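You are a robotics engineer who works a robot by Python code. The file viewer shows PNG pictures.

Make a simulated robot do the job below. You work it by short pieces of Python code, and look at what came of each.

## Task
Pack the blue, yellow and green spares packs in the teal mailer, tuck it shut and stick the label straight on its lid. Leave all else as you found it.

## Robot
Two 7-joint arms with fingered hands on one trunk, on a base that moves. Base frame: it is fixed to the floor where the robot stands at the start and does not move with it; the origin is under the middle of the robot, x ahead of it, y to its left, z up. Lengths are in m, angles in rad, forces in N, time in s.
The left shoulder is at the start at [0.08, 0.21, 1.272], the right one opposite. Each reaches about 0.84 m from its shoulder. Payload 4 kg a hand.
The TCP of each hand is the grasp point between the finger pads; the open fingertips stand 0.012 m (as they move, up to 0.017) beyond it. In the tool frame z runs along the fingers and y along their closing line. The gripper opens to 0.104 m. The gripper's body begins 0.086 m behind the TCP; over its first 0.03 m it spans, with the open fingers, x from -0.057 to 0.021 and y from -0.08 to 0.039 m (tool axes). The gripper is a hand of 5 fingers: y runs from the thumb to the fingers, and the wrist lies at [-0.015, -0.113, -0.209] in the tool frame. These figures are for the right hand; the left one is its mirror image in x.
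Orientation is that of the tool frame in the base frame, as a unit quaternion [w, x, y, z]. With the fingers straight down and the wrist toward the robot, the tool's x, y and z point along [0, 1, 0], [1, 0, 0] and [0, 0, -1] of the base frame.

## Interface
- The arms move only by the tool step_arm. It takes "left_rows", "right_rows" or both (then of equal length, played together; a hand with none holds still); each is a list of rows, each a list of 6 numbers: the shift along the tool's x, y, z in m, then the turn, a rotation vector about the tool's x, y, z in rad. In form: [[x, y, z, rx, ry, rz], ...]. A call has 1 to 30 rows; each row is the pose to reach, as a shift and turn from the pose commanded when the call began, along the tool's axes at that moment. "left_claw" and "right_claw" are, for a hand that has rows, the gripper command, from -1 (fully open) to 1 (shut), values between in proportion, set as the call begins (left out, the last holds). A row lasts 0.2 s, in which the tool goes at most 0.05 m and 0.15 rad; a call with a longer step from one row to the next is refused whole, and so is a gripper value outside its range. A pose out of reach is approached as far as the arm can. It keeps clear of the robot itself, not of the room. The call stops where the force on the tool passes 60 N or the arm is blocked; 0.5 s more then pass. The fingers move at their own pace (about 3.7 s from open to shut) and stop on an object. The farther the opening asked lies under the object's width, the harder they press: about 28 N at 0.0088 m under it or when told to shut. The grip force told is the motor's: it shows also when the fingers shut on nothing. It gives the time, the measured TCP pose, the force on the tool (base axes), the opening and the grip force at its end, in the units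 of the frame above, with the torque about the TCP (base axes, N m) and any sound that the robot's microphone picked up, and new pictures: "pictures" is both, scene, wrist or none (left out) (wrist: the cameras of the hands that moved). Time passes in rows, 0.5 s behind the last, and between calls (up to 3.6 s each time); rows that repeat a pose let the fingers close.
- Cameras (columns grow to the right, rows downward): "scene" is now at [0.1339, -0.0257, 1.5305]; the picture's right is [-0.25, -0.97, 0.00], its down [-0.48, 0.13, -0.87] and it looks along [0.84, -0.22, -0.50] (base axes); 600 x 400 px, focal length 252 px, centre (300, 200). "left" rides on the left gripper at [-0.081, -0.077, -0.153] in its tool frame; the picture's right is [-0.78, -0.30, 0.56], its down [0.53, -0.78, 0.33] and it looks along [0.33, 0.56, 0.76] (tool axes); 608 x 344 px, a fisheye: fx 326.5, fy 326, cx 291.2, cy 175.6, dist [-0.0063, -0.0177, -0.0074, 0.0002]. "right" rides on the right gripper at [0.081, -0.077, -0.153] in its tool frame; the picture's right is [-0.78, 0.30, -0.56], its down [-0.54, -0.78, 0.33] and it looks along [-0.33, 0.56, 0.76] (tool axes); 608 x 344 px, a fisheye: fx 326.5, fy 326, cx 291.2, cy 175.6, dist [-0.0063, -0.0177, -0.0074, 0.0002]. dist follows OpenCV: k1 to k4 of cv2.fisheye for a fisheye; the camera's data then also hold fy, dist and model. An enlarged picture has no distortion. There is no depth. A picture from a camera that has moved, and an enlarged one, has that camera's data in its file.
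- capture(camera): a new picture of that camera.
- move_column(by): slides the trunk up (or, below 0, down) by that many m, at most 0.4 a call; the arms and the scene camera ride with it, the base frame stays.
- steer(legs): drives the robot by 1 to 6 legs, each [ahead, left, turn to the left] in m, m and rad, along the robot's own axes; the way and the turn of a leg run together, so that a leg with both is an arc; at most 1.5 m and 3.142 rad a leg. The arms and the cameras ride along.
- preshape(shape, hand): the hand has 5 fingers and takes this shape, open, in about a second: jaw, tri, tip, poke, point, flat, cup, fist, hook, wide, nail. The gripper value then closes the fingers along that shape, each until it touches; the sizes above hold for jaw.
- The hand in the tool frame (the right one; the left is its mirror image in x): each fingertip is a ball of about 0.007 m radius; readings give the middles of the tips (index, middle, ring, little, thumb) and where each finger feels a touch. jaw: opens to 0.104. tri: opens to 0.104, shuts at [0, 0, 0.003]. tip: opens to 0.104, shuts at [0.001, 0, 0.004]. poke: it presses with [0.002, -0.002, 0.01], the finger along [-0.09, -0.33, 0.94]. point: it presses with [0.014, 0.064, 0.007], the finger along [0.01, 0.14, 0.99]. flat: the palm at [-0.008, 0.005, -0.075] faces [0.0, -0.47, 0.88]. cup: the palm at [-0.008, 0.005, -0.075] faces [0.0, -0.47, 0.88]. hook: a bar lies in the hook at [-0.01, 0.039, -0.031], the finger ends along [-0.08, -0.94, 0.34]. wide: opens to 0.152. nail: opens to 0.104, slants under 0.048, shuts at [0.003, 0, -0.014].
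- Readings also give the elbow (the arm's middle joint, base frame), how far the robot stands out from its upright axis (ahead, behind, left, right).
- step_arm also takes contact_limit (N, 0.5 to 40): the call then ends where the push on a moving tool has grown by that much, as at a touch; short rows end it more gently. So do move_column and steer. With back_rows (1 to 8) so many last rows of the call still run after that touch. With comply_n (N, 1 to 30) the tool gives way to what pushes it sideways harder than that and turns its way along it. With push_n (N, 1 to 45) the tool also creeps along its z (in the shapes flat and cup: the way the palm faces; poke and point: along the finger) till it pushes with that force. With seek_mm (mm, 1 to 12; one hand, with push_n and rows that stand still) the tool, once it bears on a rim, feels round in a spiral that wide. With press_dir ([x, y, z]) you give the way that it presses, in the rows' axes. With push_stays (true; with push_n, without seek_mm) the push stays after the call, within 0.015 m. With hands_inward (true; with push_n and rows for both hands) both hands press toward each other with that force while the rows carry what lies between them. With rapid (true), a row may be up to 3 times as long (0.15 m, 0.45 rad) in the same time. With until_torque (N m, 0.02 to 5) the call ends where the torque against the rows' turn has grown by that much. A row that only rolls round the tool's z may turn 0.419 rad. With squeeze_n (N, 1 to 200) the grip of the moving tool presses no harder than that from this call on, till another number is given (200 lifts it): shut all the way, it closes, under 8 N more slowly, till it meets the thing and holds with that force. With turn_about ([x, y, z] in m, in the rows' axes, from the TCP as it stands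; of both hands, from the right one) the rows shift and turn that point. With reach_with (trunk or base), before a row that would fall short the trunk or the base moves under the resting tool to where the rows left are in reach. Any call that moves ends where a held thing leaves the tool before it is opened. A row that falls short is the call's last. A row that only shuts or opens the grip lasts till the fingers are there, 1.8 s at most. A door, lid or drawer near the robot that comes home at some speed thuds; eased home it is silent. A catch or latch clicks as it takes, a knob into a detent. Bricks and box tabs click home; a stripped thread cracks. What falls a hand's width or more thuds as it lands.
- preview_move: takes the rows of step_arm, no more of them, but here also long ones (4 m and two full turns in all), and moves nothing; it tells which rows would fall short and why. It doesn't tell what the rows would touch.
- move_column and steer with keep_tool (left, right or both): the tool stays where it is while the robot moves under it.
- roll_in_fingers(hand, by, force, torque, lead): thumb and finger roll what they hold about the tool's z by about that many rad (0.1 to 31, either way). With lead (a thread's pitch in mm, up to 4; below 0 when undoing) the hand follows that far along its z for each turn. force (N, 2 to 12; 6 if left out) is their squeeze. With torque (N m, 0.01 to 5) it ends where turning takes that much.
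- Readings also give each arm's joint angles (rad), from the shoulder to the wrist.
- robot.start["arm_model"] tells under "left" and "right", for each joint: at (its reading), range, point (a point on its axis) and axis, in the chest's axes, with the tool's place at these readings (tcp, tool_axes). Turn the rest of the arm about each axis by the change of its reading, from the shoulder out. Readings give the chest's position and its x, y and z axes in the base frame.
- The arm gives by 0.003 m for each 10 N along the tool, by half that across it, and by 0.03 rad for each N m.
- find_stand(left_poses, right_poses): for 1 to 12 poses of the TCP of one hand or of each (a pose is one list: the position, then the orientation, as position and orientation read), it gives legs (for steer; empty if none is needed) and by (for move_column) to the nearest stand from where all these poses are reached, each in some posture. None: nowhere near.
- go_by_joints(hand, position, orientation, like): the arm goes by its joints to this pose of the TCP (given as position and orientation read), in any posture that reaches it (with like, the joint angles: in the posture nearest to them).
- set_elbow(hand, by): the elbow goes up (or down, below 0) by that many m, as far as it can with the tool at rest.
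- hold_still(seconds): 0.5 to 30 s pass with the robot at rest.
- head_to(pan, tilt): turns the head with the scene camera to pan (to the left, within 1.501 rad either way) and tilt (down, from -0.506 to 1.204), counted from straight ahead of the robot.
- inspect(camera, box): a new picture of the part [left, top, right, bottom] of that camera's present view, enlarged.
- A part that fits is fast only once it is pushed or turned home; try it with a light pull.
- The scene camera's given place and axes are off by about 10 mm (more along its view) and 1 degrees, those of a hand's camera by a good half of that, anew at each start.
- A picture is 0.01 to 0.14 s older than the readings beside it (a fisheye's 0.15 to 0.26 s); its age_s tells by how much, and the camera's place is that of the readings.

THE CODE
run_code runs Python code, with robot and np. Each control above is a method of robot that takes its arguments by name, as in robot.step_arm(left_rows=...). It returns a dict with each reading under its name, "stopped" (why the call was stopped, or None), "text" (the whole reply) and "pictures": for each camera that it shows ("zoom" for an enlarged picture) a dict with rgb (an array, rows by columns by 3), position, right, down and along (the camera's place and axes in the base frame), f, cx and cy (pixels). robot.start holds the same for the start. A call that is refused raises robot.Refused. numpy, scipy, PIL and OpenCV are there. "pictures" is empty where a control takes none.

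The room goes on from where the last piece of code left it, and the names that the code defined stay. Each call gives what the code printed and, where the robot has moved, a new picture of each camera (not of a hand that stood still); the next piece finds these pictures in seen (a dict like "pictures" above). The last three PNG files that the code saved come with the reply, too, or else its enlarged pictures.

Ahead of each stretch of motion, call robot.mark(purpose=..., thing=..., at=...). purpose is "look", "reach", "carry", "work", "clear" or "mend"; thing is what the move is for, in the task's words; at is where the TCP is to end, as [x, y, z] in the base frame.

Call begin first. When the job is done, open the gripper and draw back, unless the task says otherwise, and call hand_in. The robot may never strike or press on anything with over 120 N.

Request:
begin()

```text
The code runs in /workdir/runs/start0.
t: 0.0
left_position: [0.4783, 0.2744, 1.0682]
left_orientation: [-0.001, 0.708, 0.707, 0.0]
left_ft_force: [0.4, -0.6, 0.6]
left_wrist_torque: [-0.01, 0.0, -0.02]
left_gripper_width: 0.104
left_finger_force: 0.1
left_shape: jaw
left_fingertips: [[-0.0059, 0.0577, 0.0033], [0.0116, 0.0587, 0.0037], [0.0279, 0.0601, -0.0005], [0.0431, 0.0569, -0.0188], [-0.0006, -0.0593, 0.002]]
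left_joint angles: [0.328, 0.604, -0.063, 1.986, 0.209, -1.951, -0.122]
left_elbow: [0.2249, 0.258, 1.0153]
right_position: [0.4578, -0.1837, 1.0673]
right_orientation: [-0.001, 0.707, 0.707, -0.001]
right_ft_force: [0.0, 1.2, 0.6]
right_wrist_torque: [-0.04, 0.0, -0.02]
right_gripper_width: 0.104
right_finger_force: 0.1
right_shape: jaw
right_fingertips: [[0.0055, 0.0576, 0.0033], [-0.0114, 0.0593, 0.0035], [-0.028, 0.0583, -0.0007], [-0.043, 0.0575, -0.0192], [0.0003, -0.0596, 0.0026]]
right_joint angles: [0.129, 0.548, -0.197, 2.107, 0.063, -1.998, 0.12]
right_elbow: [0.2163, -0.2323, 1.0019]
trunk travel left (down, up): [-0.647, 0.193]
robot x, y, heading: [-0.001, 0.0036, 0.002]
stands out: [0.555, 0.27, 0.337, 0.282]
chest position: [0.0043, -0.0003, 1.2722]
chest axes: [[1.0, 0.0, -0.0024], [0.0, 1.0, -0.0002], [0.0024, 0.0002, 1.0]]
head pan, tilt: [-0.255, 0.522]
at 0 s; pictures: scene, right, left
```

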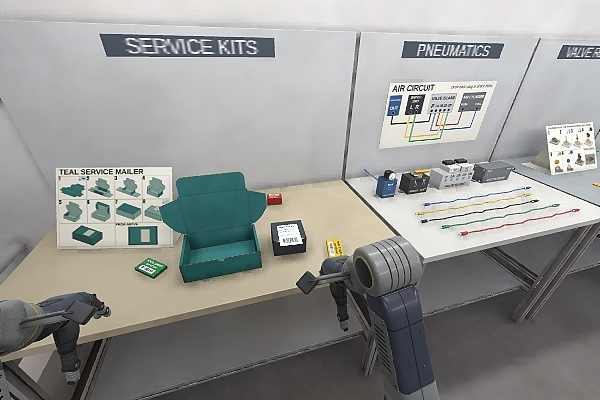

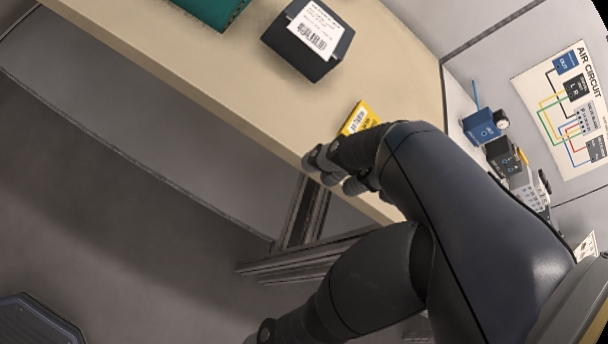

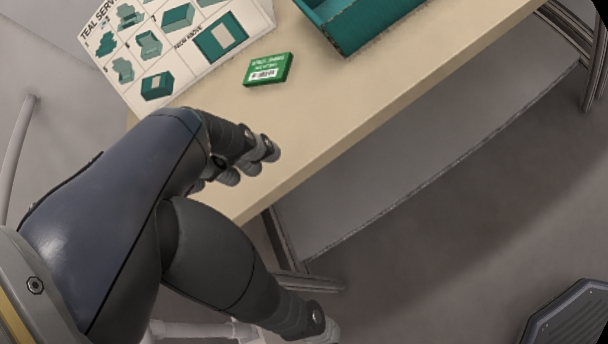

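```python
from PIL import Image
import cv2, json
print(robot.start.keys())
for k,v in robot.start['pictures'].items():
    print(k,{a:b for a,b in v.items() if a!='rgb'})
print(robot.start['arm_model'])
def save(p,name):
    Image.fromarray(p['rgb'] if isinstance(p,dict) else p).save(name)
z1=robot.inspect(camera='scene',box=[50,160,180,255]);save(z1['pictures']['zoom'],'a.png')
z2=robot.inspect(camera='scene',box=[140,165,290,290]);save(z2['pictures']['zoom'],'b.png')
z3=robot.inspect(camera='scene',box=[255,180,365,275]);save(z3['pictures']['zoom'],'c.png')
print(z1['text']); print({a:b for a,b in z1['pictures']['zoom'].items() if a!='rgb'}, z1['pictures']['zoom']['rgb'].shape)
```

```text
dict_keys(['stopped', 'text', 't', 'left_position', 'left_orientation', 'left_ft_force', 'left_wrist_torque', 'left_gripper_width', 'left_finger_force', 'left_shape', 'left_fingertips', 'left_joint angles', 'left_elbow', 'right_position', 'right_orientation', 'right_ft_force', 'right_wrist_torque', 'right_gripper_width', 'right_finger_force', 'right_shape', 'right_fingertips', 'right_joint angles', 'right_elbow', 'trunk travel left (down, up)', 'robot x, y, heading', 'stands out', 'chest position', 'chest axes', 'head pan, tilt', 'pictures', 'arm_model'])
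scene {'position': array([ 0.1339, -0.0257,  1.5305]), 'right': array([-2.517e-01, -9.678e-01,  8.000e-04]), 'down': array([-0.4845,  0.1253, -0.8658]), 'along': array([ 0.8378, -0.2183, -0.5004]), 'f': 251.7, 'cx': 300.0, 'cy': 200.0, 'age_s': 0.022}
right {'position': array([ 0.3815, -0.1035,  1.2193]), 'right': array([ 0.2982, -0.7759,  0.5559]), 'down': array([-0.7773, -0.5355, -0.3302]), 'along': array([ 0.5539, -0.3336, -0.7628]), 'f': 326.5, 'cx': 291.2, 'cy': 175.6, 'fy': 326.0, 'dist': array([-0.0063, -0.0177, -0.0074,  0.0002]), 'model': 'fisheye', 'age_s': 0.217}
left {'position': array([0.4031, 0.1955, 1.2219]), 'right': array([-0.2978, -0.7769, -0.5547]), 'down': array([-0.7777,  0.5344, -0.3308]), 'along': array([ 0.5535,  0.3329, -0.7635]), 'f': 326.5, 'cx': 291.2, 'cy': 175.6, 'fy': 326.0, 'dist': array([-0.0063, -0.0177, -0.0074,  0.0002]), 'model': 'fisheye', 'age_s': 0.224}
{'left': {'at': [0.32777, 0.60458, -0.0637, 1.98706, 0.20892, -1.95058, -0.12147], 'range': [[-1.8675, 1.8675], [-1.15192, 2.16421], [-2.56563, 2.56563], [0.03491, 2.56563], [-2.86234, 2.86234], [-2.00713, 2.00713], [-3.00197, 3.00197]], 'point': [[0.0768, 0.2097, 0.0703], [0.077, 0.2097, 0.0003], [0.1256, 0.2262, -0.0736], [0.2231, 0.2606, -0.2575], [0.2557, 0.2664, -0.1652], [0.3598, 0.2893, 0.0088], [0.4021, 0.2893, -0.047]], 'axis': [[-0.0024, -0.0002, 1.0], [0.3219, -0.9468, 0.0006], [-0.5402, -0.1831, 0.8214], [0.2717, -0.9617, -0.0358], [-0.5101, -0.1124, -0.8527], [0.0965, -0.9926, 0.0731], [-0.6047, -0.0001, 0.7964]], 'slides': [False, False, False, False, False, False, False], 'tcp': [0.474, 0.2743, -0.2], 'tool_axes': [[0.0, 1.0, 0.0001], [1.0, 0.0, 0.0037], [0.0037, 0.0002, -1.0]]}, 'right': {'at': [0.12846, 0.54856, -0.19775, 2.10714, 0.06266, -1.99875, 0.1199], 'range':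 [[-1.8675, 1.8675], [-1.15192, 2.16421], [-2.56563, 2.56563], [0.03491, 2.56563], [-2.86234, 2.86234], [-2.00713, 2.00713], [-3.00197, 3.00197]], 'point': [[0.0768, -0.2103, 0.0702], [0.077, -0.2103, 0.0002], [0.1237, -0.2163, -0.0764], [0.2156, -0.232, -0.2656], [0.243, -0.2213, -0.1721], [0.3385, -0.199, 0.0068], [0.3809, -0.199, -0.049]], 'axis': [[0.0024, 0.0002, -1.0], [-0.1281, -0.9918, -0.0005], [0.5192, -0.0666, -0.852], [0.0403, -0.9939, 0.1023], [0.4685, 0.1092, 0.8767], [0.0955, -0.9928, 0.0726], [0.6048, -0.0001, -0.7964]], 'slides': [False, False, False, False, False, False, False], 'tcp': [0.4528, -0.184, -0.202], 'tool_axes': [[-0.0004, 1.0, -0.0004], [1.0, 0.0004, 0.0037], [0.0037, -0.0004, -1.0]]}}
4.21 times; it has an f, cx and cy of its own
{'position': array([ 0.1339, -0.0257,  1.5305]), 'right': array([-2.517e-01, -9.678e-01,  8.000e-04]), 'down': array([-0.4845,  0.1253, -0.8658]), 'along': array([ 0.8378, -0.2183, -0.5004]), 'f': 1059.9, 'cx': 1078.9, 'cy': 168.4, 'age_s': 0.022} (400, 600, 3)
at 0 s; pictures: a.png, b.png, c.png
```

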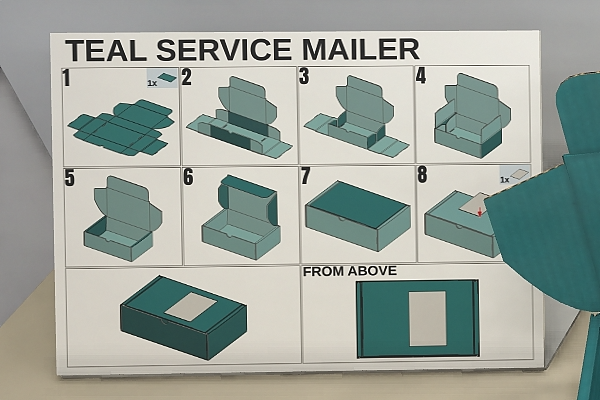

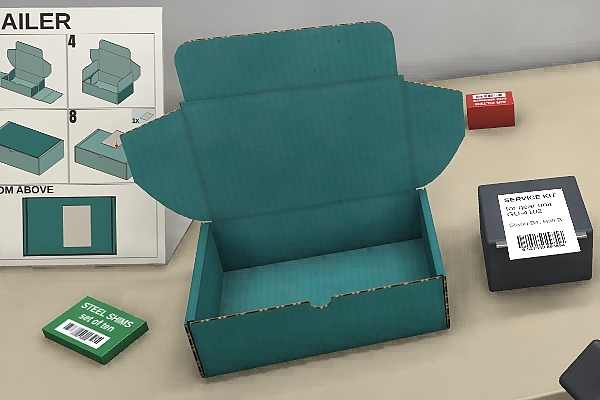

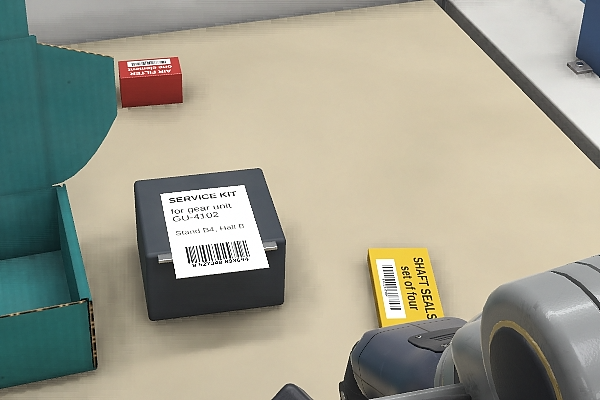

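```python
def zoom(cam,box,name=None):
    z=robot.inspect(camera=cam,box=box)['pictures']['zoom']
    if name: save(z,name)
    return z
z=zoom('scene',[85,195,175,255]); save(cv2.resize(z['rgb'],None,fx=2,fy=2,interpolation=cv2.INTER_CUBIC),'a.png')
z=zoom('left',[60,0,340,160]); save(cv2.resize(z['rgb'],None,fx=2,fy=2,interpolation=cv2.INTER_CUBIC),'b.png')
z=zoom('right',[230,0,420,150]); save(cv2.resize(z['rgb'],None,fx=2,fy=2,interpolation=cv2.INTER_CUBIC),'c.png')
```

```text
at 0 s; pictures: a.png, b.png, c.png
```

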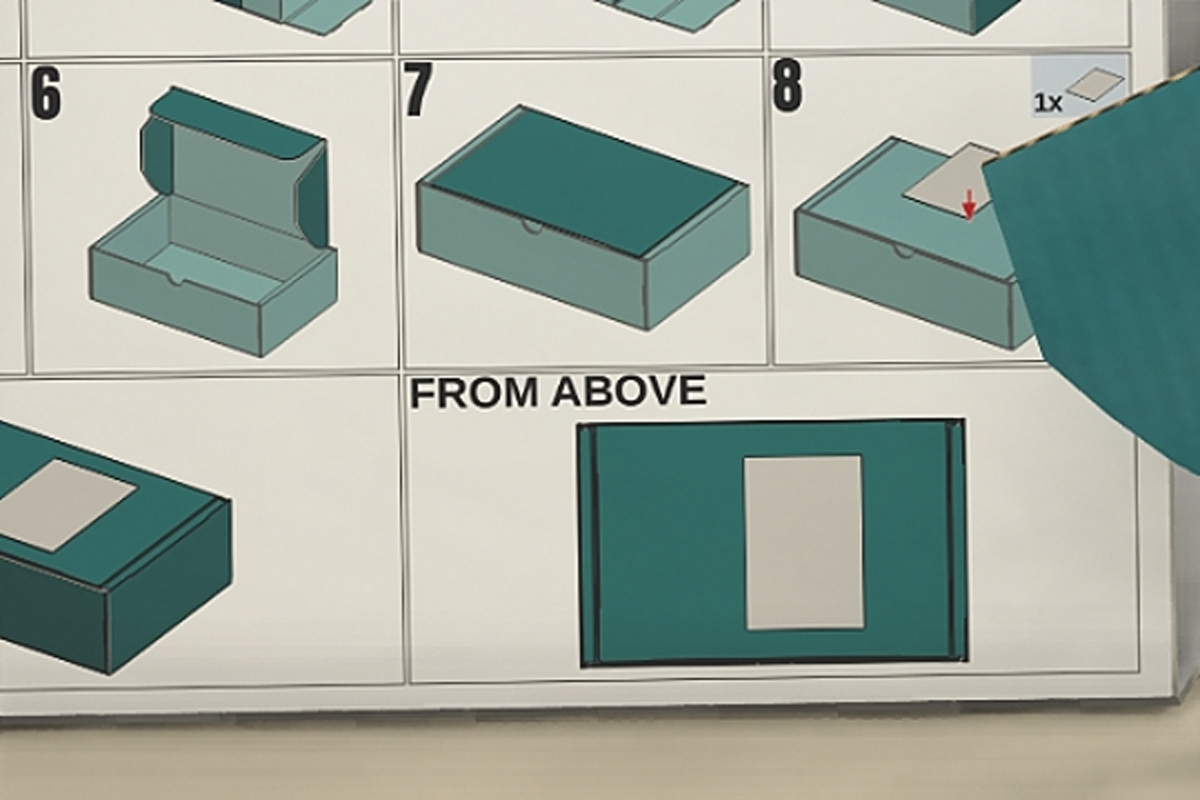

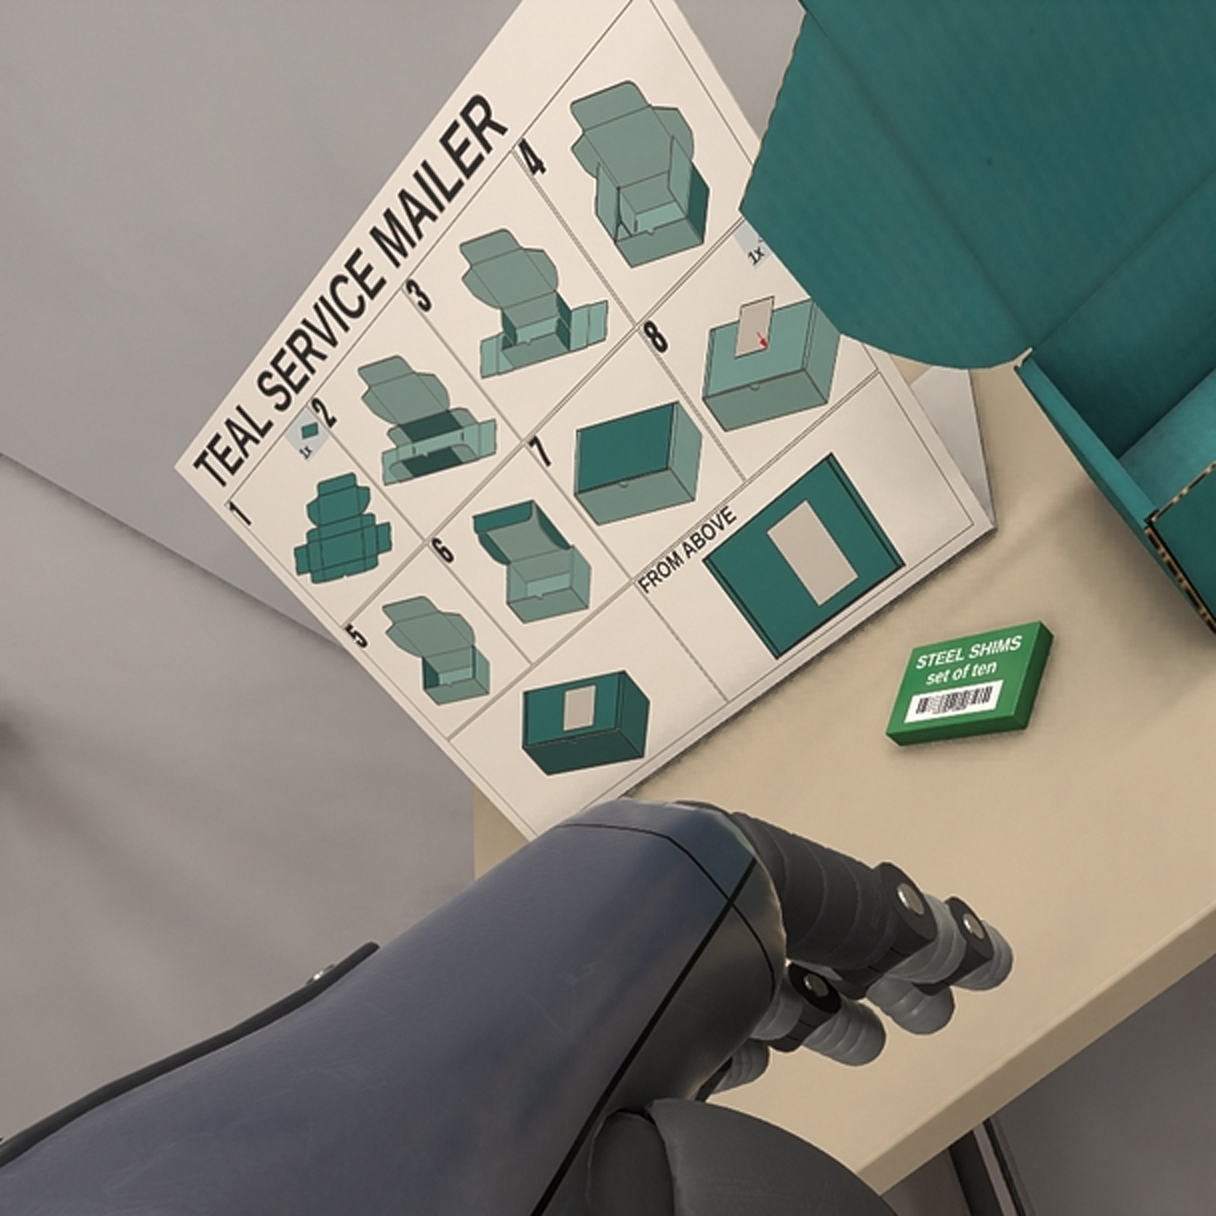

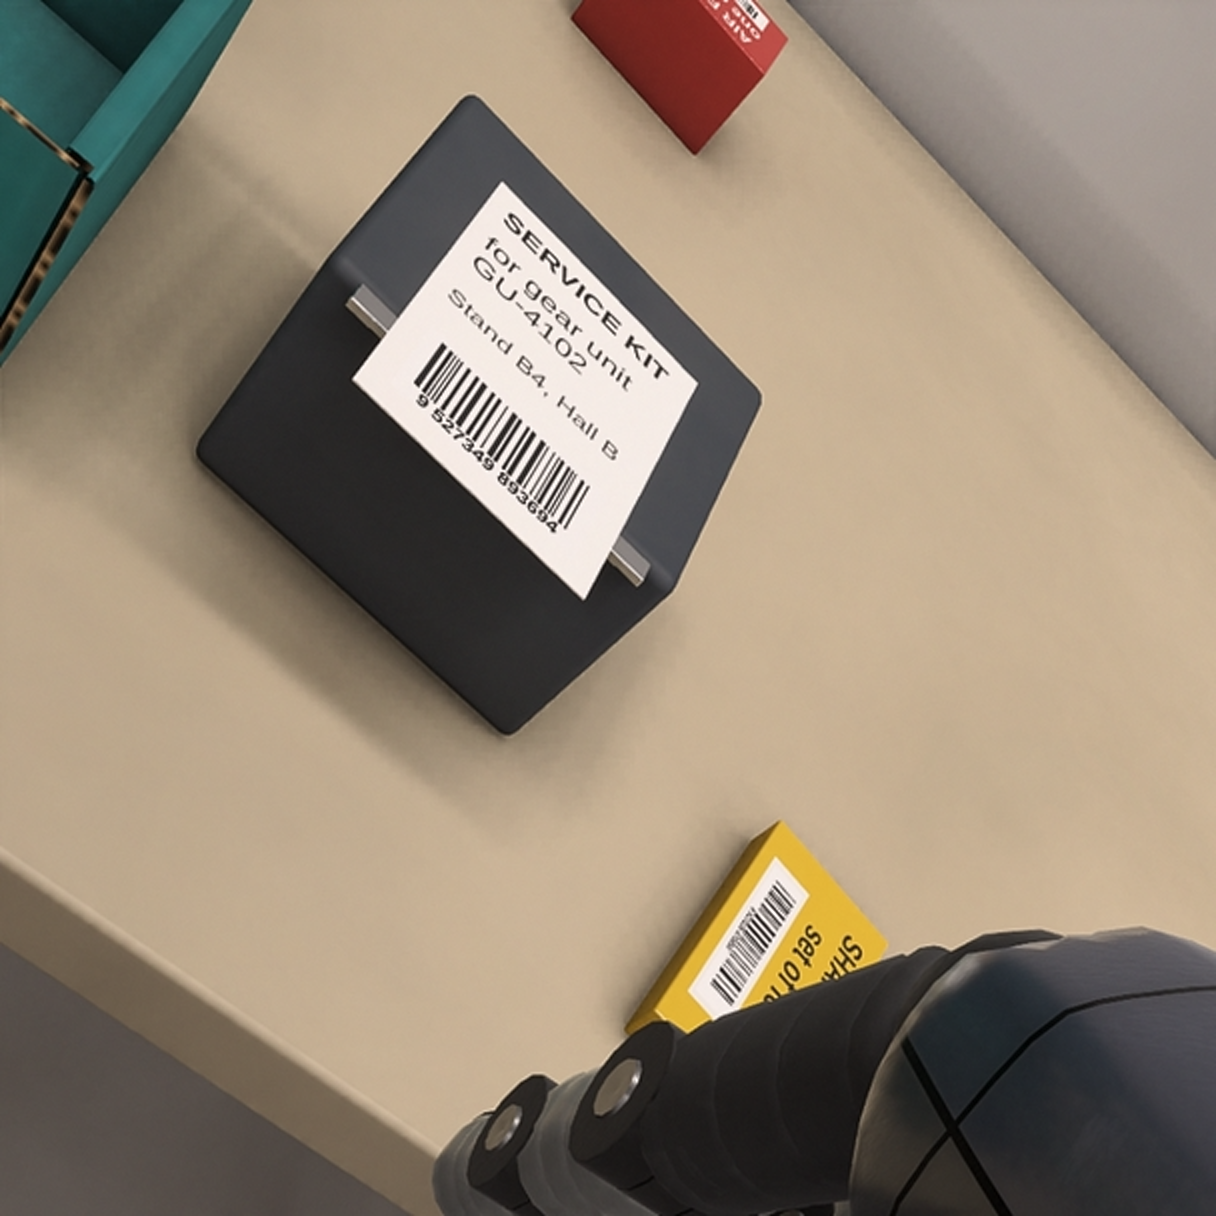

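```python
zl=zoom('left',[250,0,480,110],'a.png')
zr=zoom('right',[100,0,400,110],'b.png')
z=zoom('scene',[0,150,400,400],'c.png')
print(zl['rgb'].shape, {a:b for a,b in zl.items() if a!='rgb'})
```

```text
(608, 608, 3) {'position': array([0.4031, 0.1955, 1.2219]), 'right': array([-0.2978, -0.7769, -0.5547]), 'down': array([-0.7777,  0.5344, -0.3308]), 'along': array([ 0.5535,  0.3329, -0.7635]), 'f': 678.4, 'cx': 95.9, 'cy': 611.7, 'age_s': 0.224}
at 0 s; pictures: a.png, b.png, c.png
```

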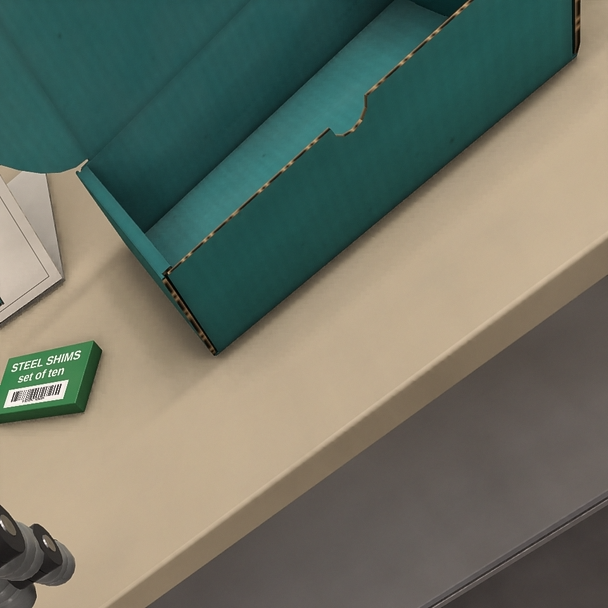

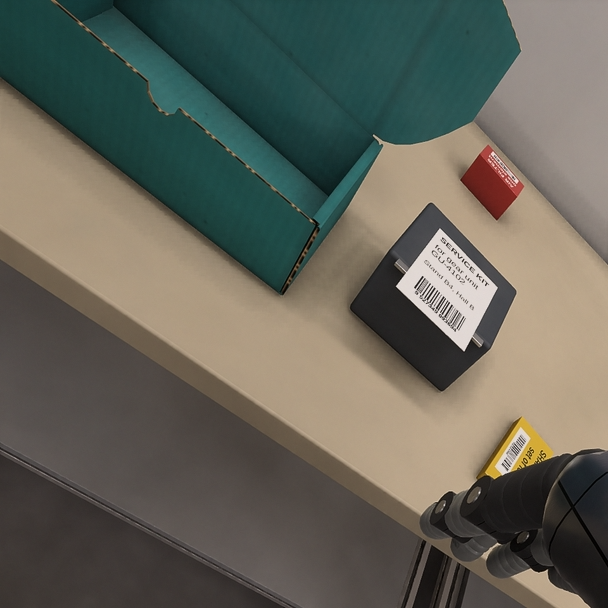

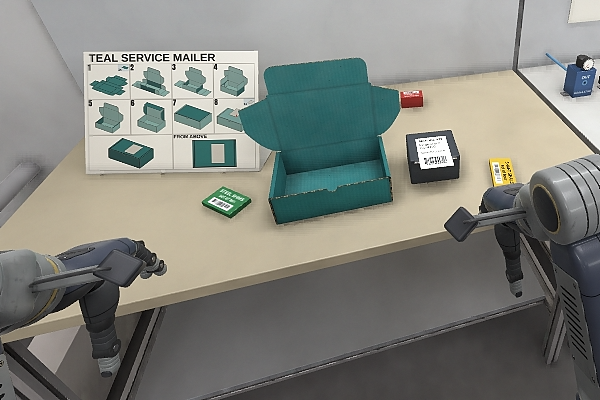

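```python
from scipy.spatial.transform import Rotation as Rot, Slerp
np.set_printoptions(precision=4,suppress=True,linewidth=160)
A=np.array
def ray(p,u,v):
    if p.get('model')=='fisheye':
        K=A([[p['f'],0,p['cx']],[0,p['fy'],p['cy']],[0,0,1.]])
        x,y=cv2.fisheye.undistortPoints(A([[[u,v]]],float),K,A(p['dist'],float))[0,0]
    else:
        x,y=(u-p['cx'])/p['f'],(v-p['cy'])/p['f']
    d=x*p['right']+y*p['down']+p['along']
    return A(p['position']),d/np.linalg.norm(d)
def onz(p,u,v,z):
    o,d=ray(p,u,v); return o+d*(z-o[2])/d[2]
def tri(*obs):
    M=np.zeros((3,3));b=np.zeros(3);rs=[ray(*o) for o in obs]
    for o,d in rs:
        P=np.eye(3)-np.outer(d,d);M+=P;b+=P@o
    X=np.linalg.solve(M,b)
    return X,[round(float(np.linalg.norm(np.cross(X-o,d))),4) for o,d in rs]
def proj(p,X):
    X=np.atleast_2d(X)-p['position'];c=np.stack([X@p['right'],X@p['down'],X@p['along']],1)
    if p.get('model')=='fisheye':
        r=np.hypot(c[:,0],c[:,1]);th=np.arctan2(r,c[:,2]);k=p['dist']
        td=th*(1+k[0]*th**2+k[1]*th**4+k[2]*th**6+k[3]*th**8)
        return np.stack([p['cx']+p['f']*td*c[:,0]/r,p['cy']+p['fy']*td*c[:,1]/r],1)
    return np.stack([p['cx']+p['f']*c[:,0]/c[:,2],p['cy']+p['f']*c[:,1]/c[:,2]],1)
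def up(p,s=2):
    q=dict(p);q['rgb']=cv2.resize(p['rgb'],None,fx=s,fy=s,interpolation=cv2.INTER_CUBIC)
    for k in('f','fy','cx','cy'):
        if k in q:q[k]=p[k]*s
    return q
S0=up(zoom('scene',[125,160,355,300]));save(S0,'a.png')
L0=up(zoom('left',[200,0,480,110]));save(L0,'b.png')
R0=up(zr);save(R0,'c.png')
```

```text
at 0 s; pictures: a.png, b.png, c.png
```

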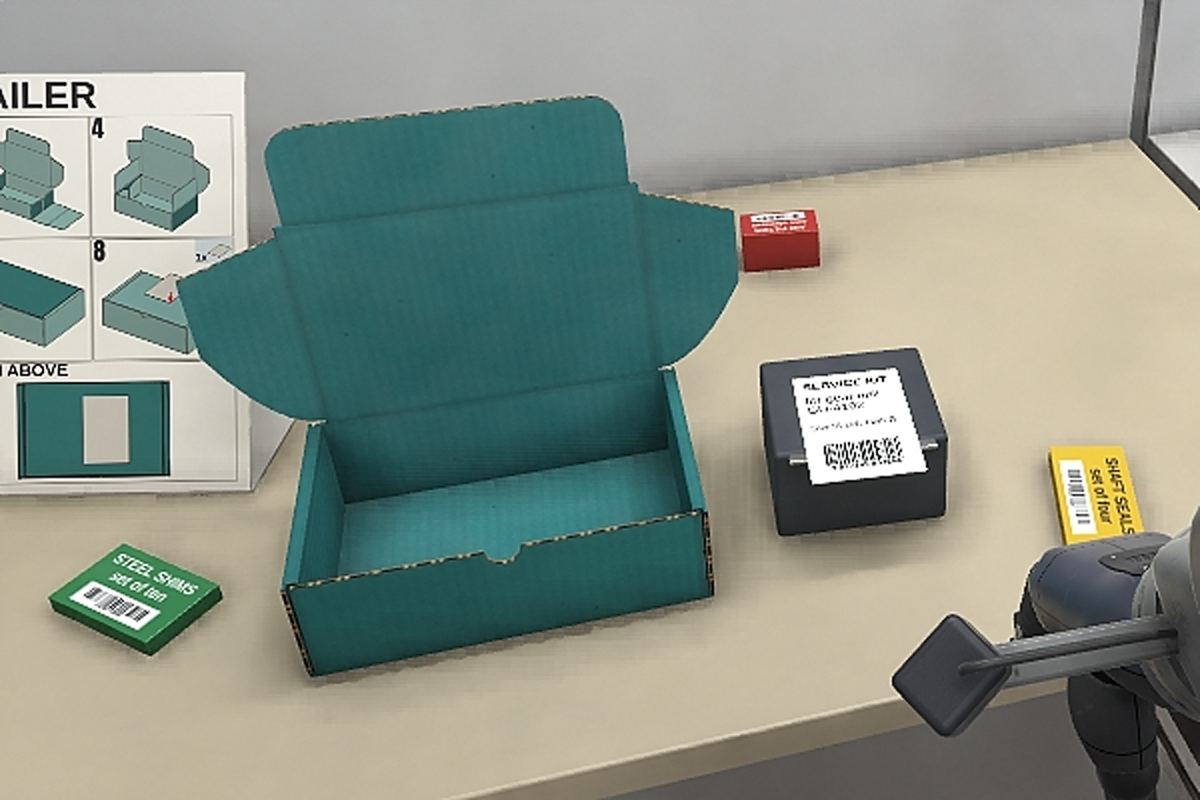

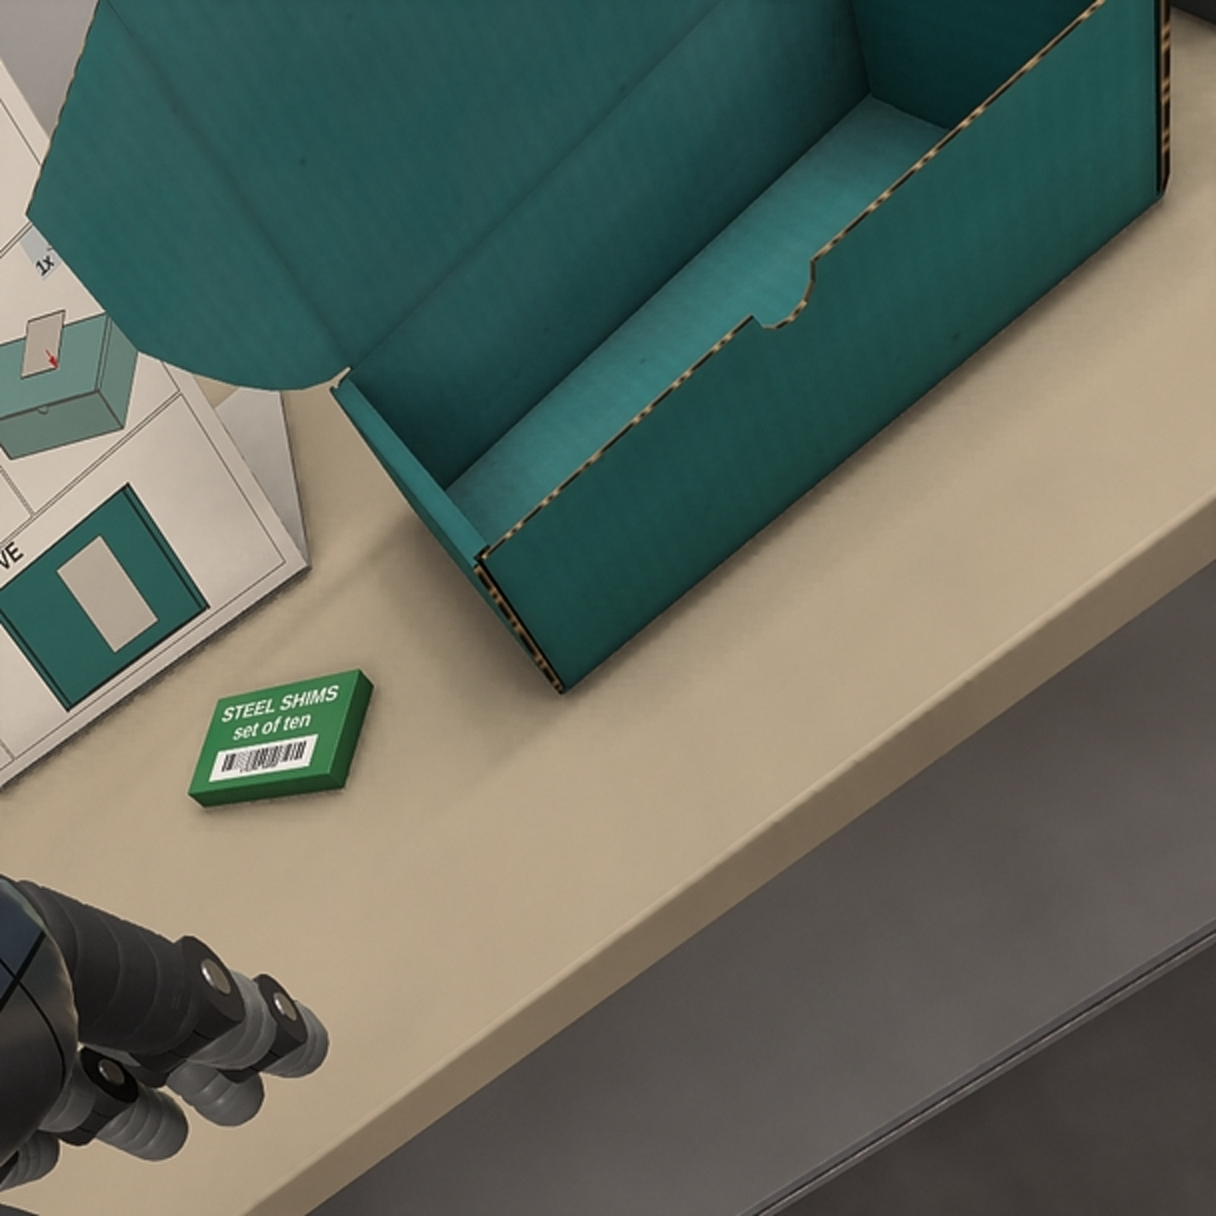

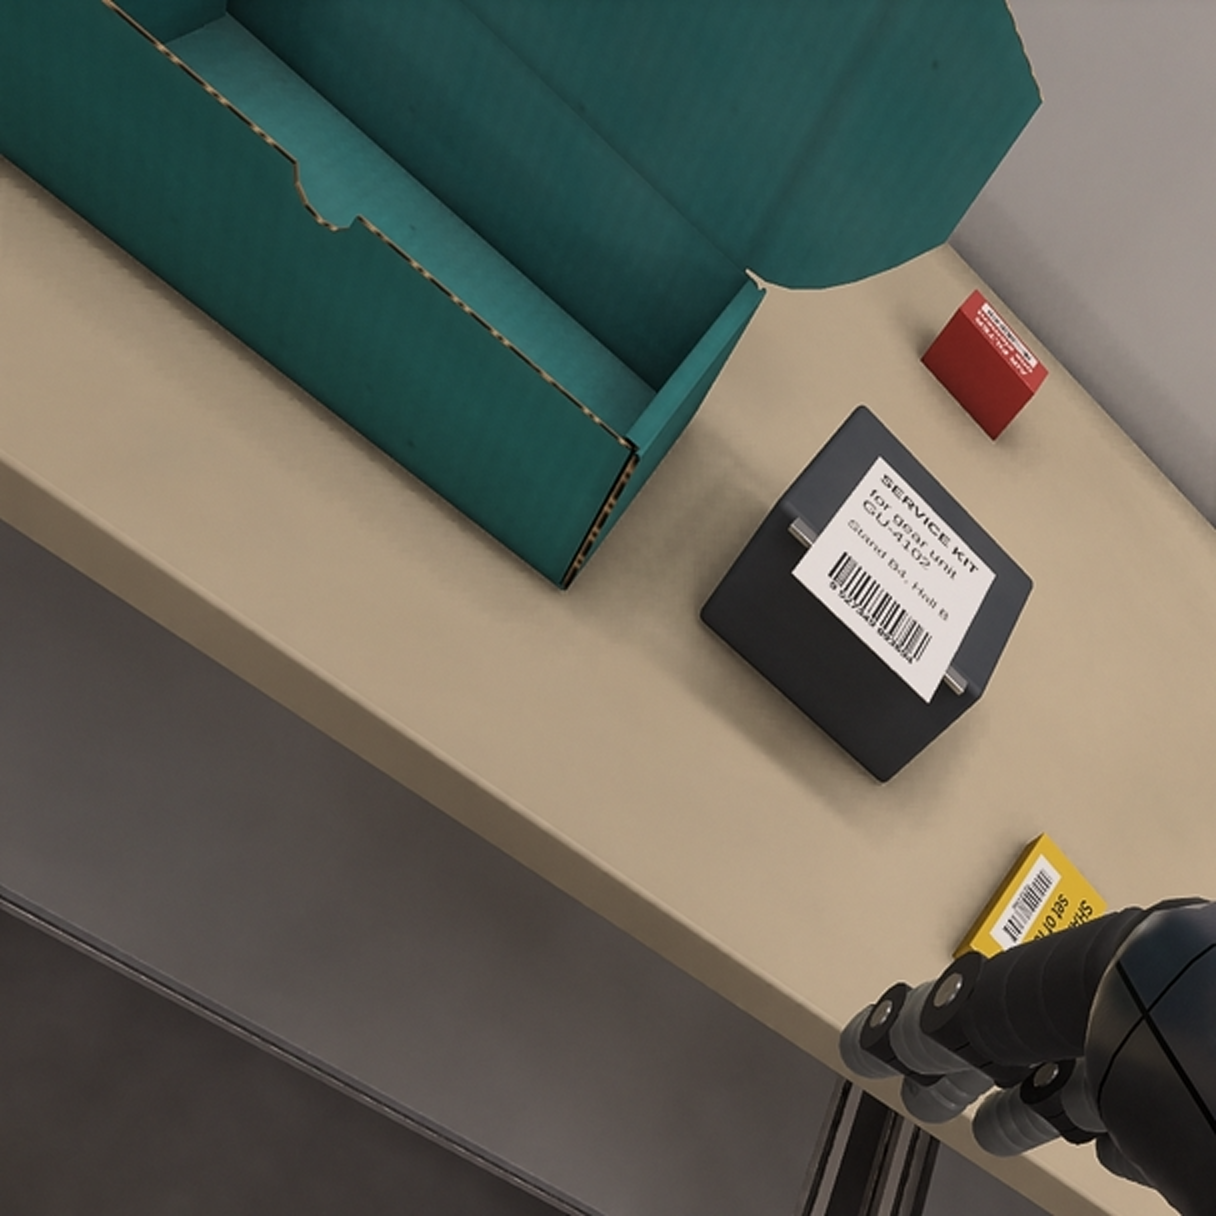

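```python
obs0={
'FLbot':[(S0,313,677),(L0,564,693)],
'FLtop':[(S0,286,587),(L0,482,556)],
'FRbot':[(S0,712,596),(L0,1160,197),(R0,565,590)],
'FRtop':[(S0,703,511),(R0,634,448)],
'notchL':[(S0,484,551),(L0,752,317),(R0,297,162)],
'notchR':[(S0,522,544),(L0,814,260),(R0,358,217)],
'inBR':[(S0,668,449),(L0,872,95)],
'inBL':[(S0,345,503),(R0,228,14)],
'hingeL':[(S0,326,421),(L0,350,369)],
'hingeR':[(S0,661,369),(R0,747,270)],
'earLtip':[(S0,178,283),(L0,27,214)],
'earRtip':[(S0,733,210),(R0,1042,100)],
'earR2':[(S0,738,284),(R0,946,243)],
'g1':[(S0,123,543),(L0,219,689)],
'g2':[(S0,219,586),(L0,360,669)],
'g3':[(S0,148,644),(L0,330,777)],
'g4':[(S0,49,599),(L0,189,795)],
'g3b':[(S0,151,656),(L0,344,788)],
'lab1':[(S0,792,378),(R0,880,457)],
'lab2':[(S0,896,367),(R0,996,574)],
'lab3':[(S0,927,472),(R0,929,702)],
'lab4':[(S0,812,485),(R0,792,573)],
'y1':[(S0,1051,447),(R0,1044,833)],
'red':[(S0,819,266),(R0,995,439)],
}
for k,o in obs0.items(): print(k,*tri(*o))
```

```text
FLbot [0.7852 0.1927 0.8759] [0.0061, 0.0061]
FLtop [0.7871 0.1907 0.9518] [0.0057, 0.0057]
FRbot [ 0.7869 -0.0581  0.878 ] [0.008, 0.0022, 0.006]
FRtop [ 0.8107 -0.0552  0.9372] [0.0055, 0.0055]
notchL [0.7791 0.0789 0.9563] [0.0089, 0.0031, 0.0063]
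notchR [0.7794 0.0561 0.9564] [0.0089, 0.0026, 0.0067]
inBR [ 0.9502 -0.0456  0.8817] [0.0057, 0.0057]
inBL [0.942  0.1931 0.882 ] [0.0089, 0.0089]
hingeL [0.9689 0.1906 0.9431] [0.0043, 0.0043]
hingeR [ 0.9732 -0.0422  0.9438] [0.0051, 0.0051]
earLtip [0.9677 0.2565 1.074 ] [0.001, 0.001]
earRtip [ 0.9712 -0.1077  1.0768] [0.0022, 0.0022]
earR2 [ 0.9708 -0.108   1.0147] [0.0013, 0.0013]
g1 [0.9547 0.3389 0.8742] [0.0041, 0.0041]
g2 [0.8926 0.2659 0.8714] [0.0052, 0.0052]
g3 [0.8635 0.3081 0.8561] [0.0058, 0.0058]
g4 [0.9507 0.396  0.8381] [0.0039, 0.0039]
g3b [0.8521 0.3042 0.8551] [0.0062, 0.0062]
lab1 [ 0.9689 -0.1434  0.9232] [0.0022, 0.0022]
lab2 [ 0.9637 -0.2284  0.9235] [0.0004, 0.0004]
lab3 [ 0.8478 -0.2239  0.9112] [0.0015, 0.0015]
lab4 [ 0.8516 -0.1366  0.9126] [0.0024, 0.0024]
y1 [ 0.9107 -0.3473  0.8576] [0.0045, 0.0045]
red [ 1.2473 -0.218   0.8533] [0.0007, 0.0007]
at 0 s; pictures: none, as the robot has not moved
```

```python
def ortho(p,z,xr,yr,res=0.002,grid=0.1):
    xs=np.arange(xr[1],xr[0],-res);ys=np.arange(yr[1],yr[0],-res)
    X,Y=np.meshgrid(xs,ys,indexing='ij');P=np.stack([X.ravel(),Y.ravel(),np.full(X.size,z)],1)
    uv=proj(p,P).reshape(X.shape+(2,)).astype(np.float32)-0.5
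    im=cv2.remap(p['rgb'],uv[...,0],uv[...,1],cv2.INTER_LINEAR)
    if grid:
        for x in np.arange(np.ceil(xr[0]/grid)*grid,xr[1],grid):
            r=int(round((xr[1]-x)/res));cv2.line(im,(0,r),(im.shape[1],r),(255,255,0),1);cv2.putText(im,'%.2f'%x,(0,r-2),0,0.4,(255,0,0),1)
        for y in np.arange(np.ceil(yr[0]/grid)*grid,yr[1],grid):
            c=int(round((yr[1]-y)/res));cv2.line(im,(c,0),(c,im.shape[0]),(255,255,0),1);cv2.putText(im,'%.2f'%y,(c+2,12),0,0.4,(255,0,0),1)
    return im
P0=robot.start['pictures']
save(ortho(P0['scene'],0.87,(0.55,1.45),(-0.8,0.8),0.0015),'a.png')
save(up(zoom('right',[330,0,608,230])),'b.png')
save(up(zoom('left',[60,0,330,230])),'c.png')
print(onz(P0['right'],25,292,0.25),onz(P0['right'],80,330,0.25),onz(P0['left'],590,279,0.25),onz(P0['left'],528,318,0.25))
```

```text
[0.2607 0.082  0.25  ] [ 0.2567 -0.1077  0.25  ] [ 0.2469 -0.1032  0.25  ] [0.2676 0.1177 0.25  ]
at 0 s; pictures: a.png, b.png, c.png
```

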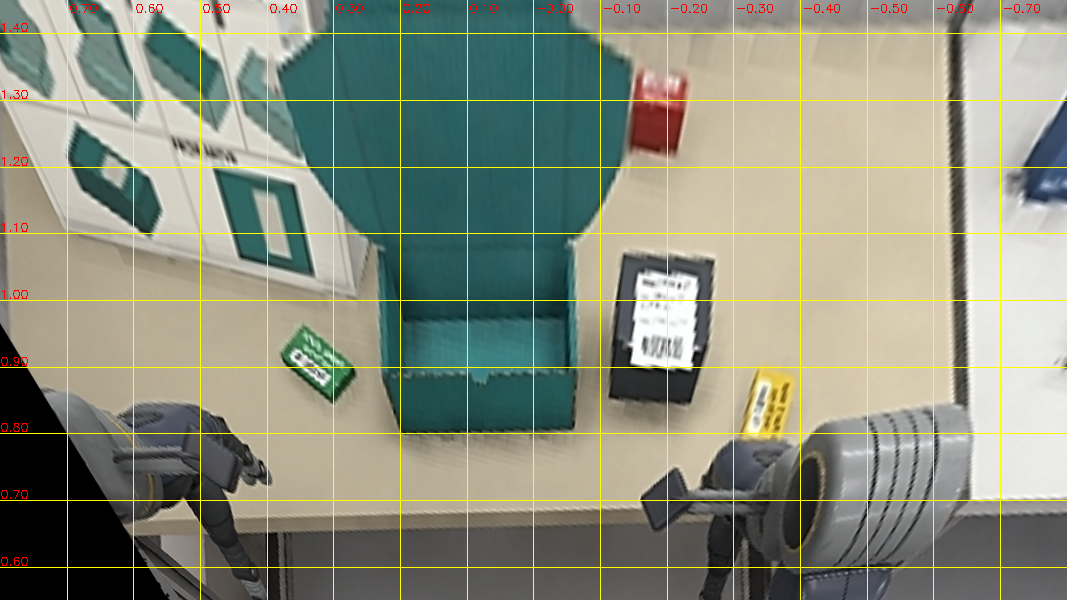

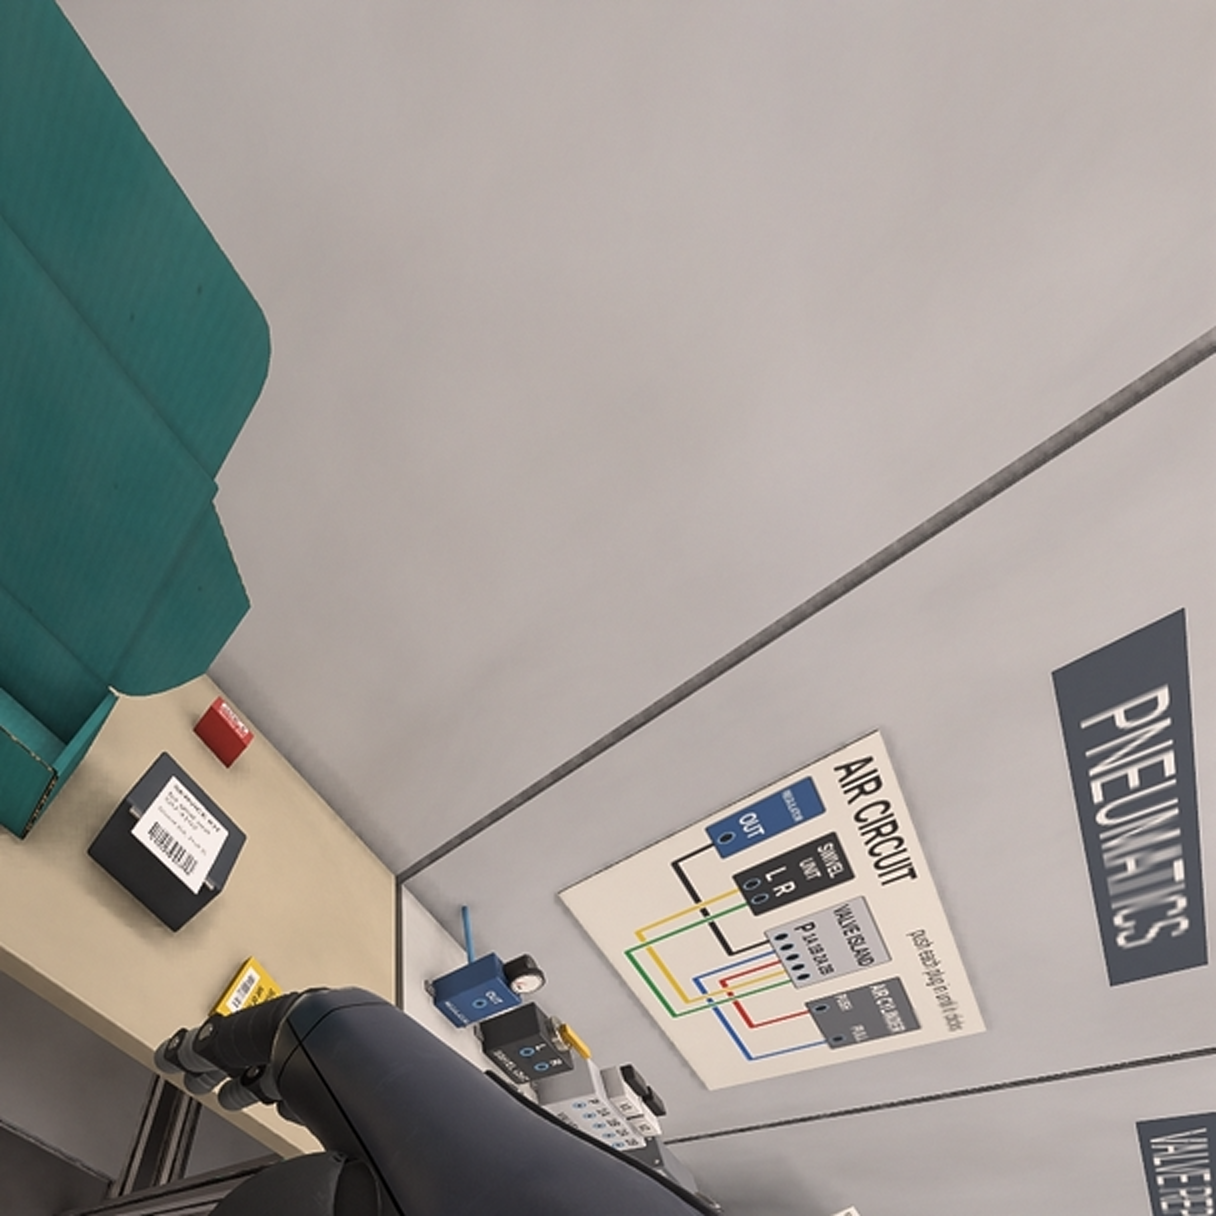

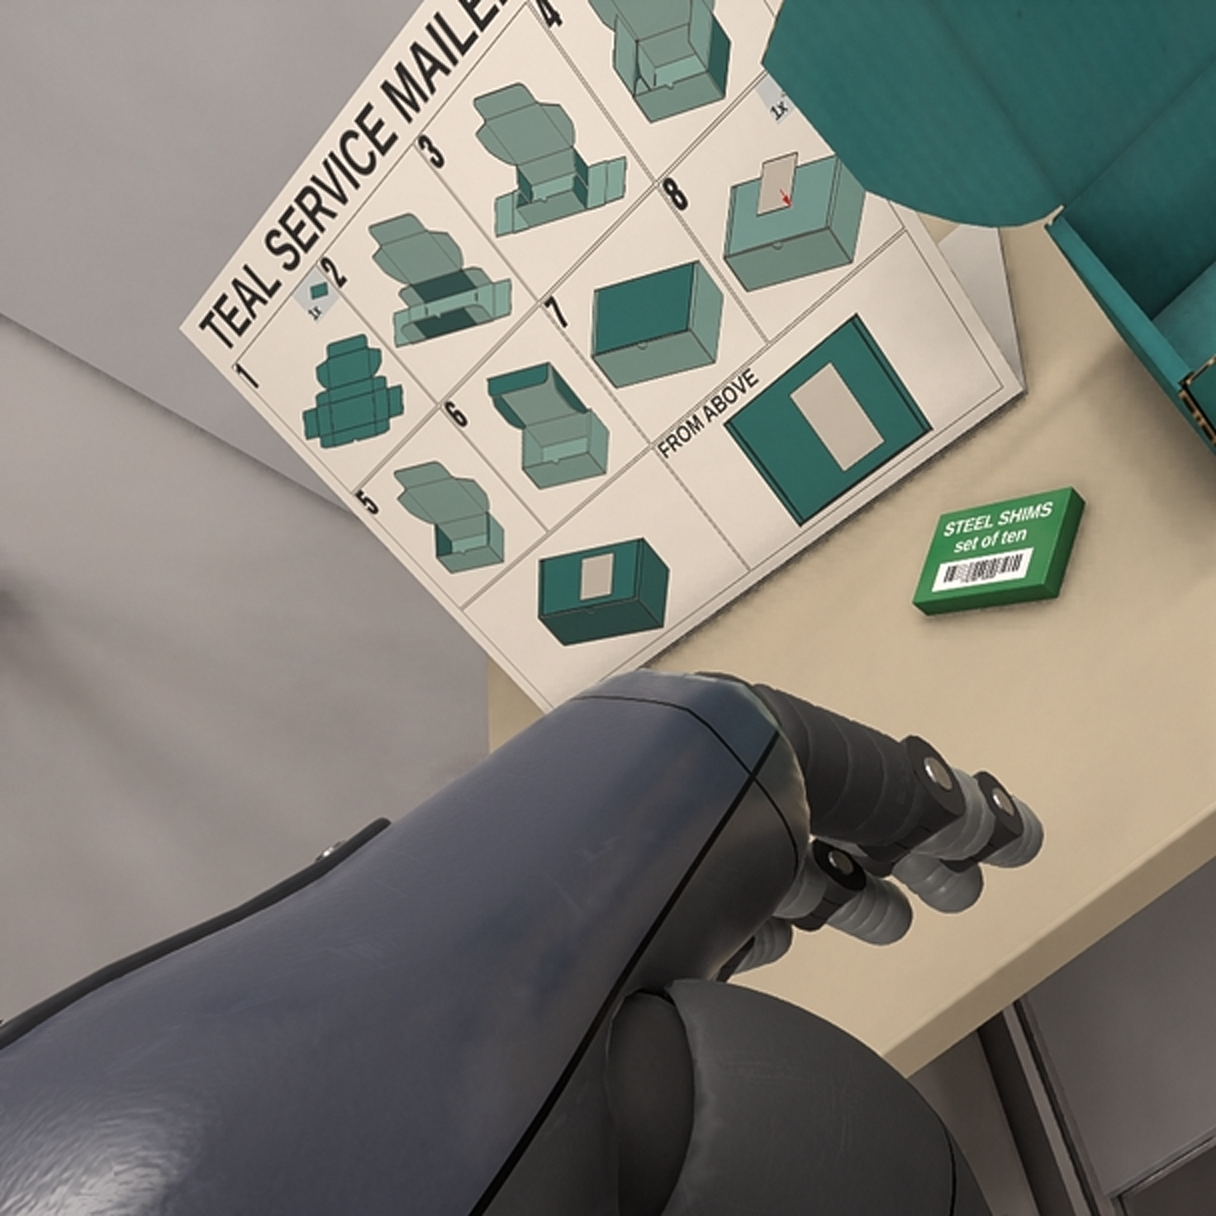

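```python
S0box=up(z2['pictures']['zoom']); S0lab=up(z3['pictures']['zoom']); S0card=up(z1['pictures']['zoom'])
R0lid=up(zoom('right',[330,0,608,230])); R0lab=up(zoom('right',[230,0,420,150])); L0card=up(zoom('left',[60,0,340,160]))
robot.mark(purpose='reach',thing='spares packs and teal mailer',at=[0.78,-0.13,1.067])
r=robot.steer(legs=[[0.31,0.05,0.0]])
print(r['text'])
robot.mark(purpose='look',thing='teal mailer and spares packs',at=list(r['right_position']))
r=robot.head_to(pan=-0.05,tilt=0.8)
print(r['text'])
```

```text
t: 2.8
left_position: [0.7867, 0.3259, 1.0684]
left_orientation: [-0.002, 0.707, 0.707, -0.001]
left_ft_force: [0.2, 0.5, -0.3]
left_wrist_torque: [-0.01, 0.0, 0.01]
left_gripper_width: 0.104
left_finger_force: 0.1
left_shape: jaw
left_fingertips: [[-0.0059, 0.0577, 0.0033], [0.0116, 0.0587, 0.0037], [0.0279, 0.0601, -0.0005], [0.0431, 0.0569, -0.0188], [-0.0006, -0.0593, 0.002]]
left_joint angles: [0.326, 0.606, -0.065, 1.984, 0.208, -1.951, -0.12]
left_elbow: [0.5324, 0.3117, 1.014]
right_position: [0.7664, -0.1333, 1.0654]
right_orientation: [-0.001, 0.706, 0.708, -0.002]
right_ft_force: [-0.7, 0.1, -0.1]
right_wrist_torque: [0.02, -0.02, -0.01]
right_gripper_width: 0.104
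right_finger_force: 0.0
right_shape: jaw
right_fingertips: [[0.0055, 0.0576, 0.0033], [-0.0114, 0.0593, 0.0035], [-0.028, 0.0583, -0.0007], [-0.043, 0.0575, -0.0192], [0.0003, -0.0596, 0.0026]]
right_joint angles: [0.127, 0.55, -0.197, 2.105, 0.063, -2.0, 0.12]
right_elbow: [0.5258, -0.1791, 1.0058]
trunk travel left (down, up): [-0.647, 0.193]
robot x, y, heading: [0.307, 0.0467, 0.001]
stands out: [0.557, 0.27, 0.337, 0.282]
chest position: [0.3096, 0.0504, 1.2712]
chest axes: [[1.0, 0.0014, -0.0032], [-0.0014, 1.0, -0.0003], [0.0032, 0.0003, 1.0]]
head pan, tilt: [-0.255, 0.522]
t: 4.0
left_position: [0.7865, 0.3237, 1.0687]
left_orientation: [-0.001, 0.707, 0.707, 0.0]
left_ft_force: [-0.5, -0.5, 0.3]
left_wrist_torque: [0.02, -0.02, -0.03]
left_gripper_width: 0.104
left_finger_force: 0.1
left_shape: jaw
left_fingertips: [[-0.0059, 0.0577, 0.0033], [0.0116, 0.0587, 0.0037], [0.0279, 0.0601, -0.0005], [0.0431, 0.0569, -0.0188], [-0.0006, -0.0593, 0.002]]
left_joint angles: [0.326, 0.606, -0.065, 1.986, 0.209, -1.951, -0.12]
left_elbow: [0.5324, 0.3117, 1.014]
right_position: [0.765, -0.1328, 1.0681]
right_orientation: [0.0, 0.706, 0.708, -0.001]
right_ft_force: [0.3, 0.7, 0.9]
right_wrist_torque: [0.0, -0.01, 0.02]
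right_gripper_width: 0.104
right_finger_force: 0.0
right_shape: jaw
right_fingertips: [[0.0055, 0.0576, 0.0033], [-0.0114, 0.0593, 0.0035], [-0.028, 0.0583, -0.0007], [-0.043, 0.0575, -0.0192], [0.0003, -0.0596, 0.0026]]
right_joint angles: [0.129, 0.55, -0.197, 2.107, 0.063, -2.0, 0.12]
right_elbow: [0.5258, -0.1791, 1.0058]
trunk travel left (down, up): [-0.647, 0.193]
robot x, y, heading: [0.307, 0.0468, 0.001]
stands out: [0.556, 0.27, 0.337, 0.282]
chest position: [0.3098, 0.0503, 1.2716]
chest axes: [[1.0, 0.0014, -0.0024], [-0.0014, 1.0, -0.0002], [0.0024, 0.0002, 1.0]]
head pan, tilt: [-0.051, 0.799]
at 4 s; pictures: scene, right, left, 015_zoom.png, 016_zoom.png, 017_zoom.png
```

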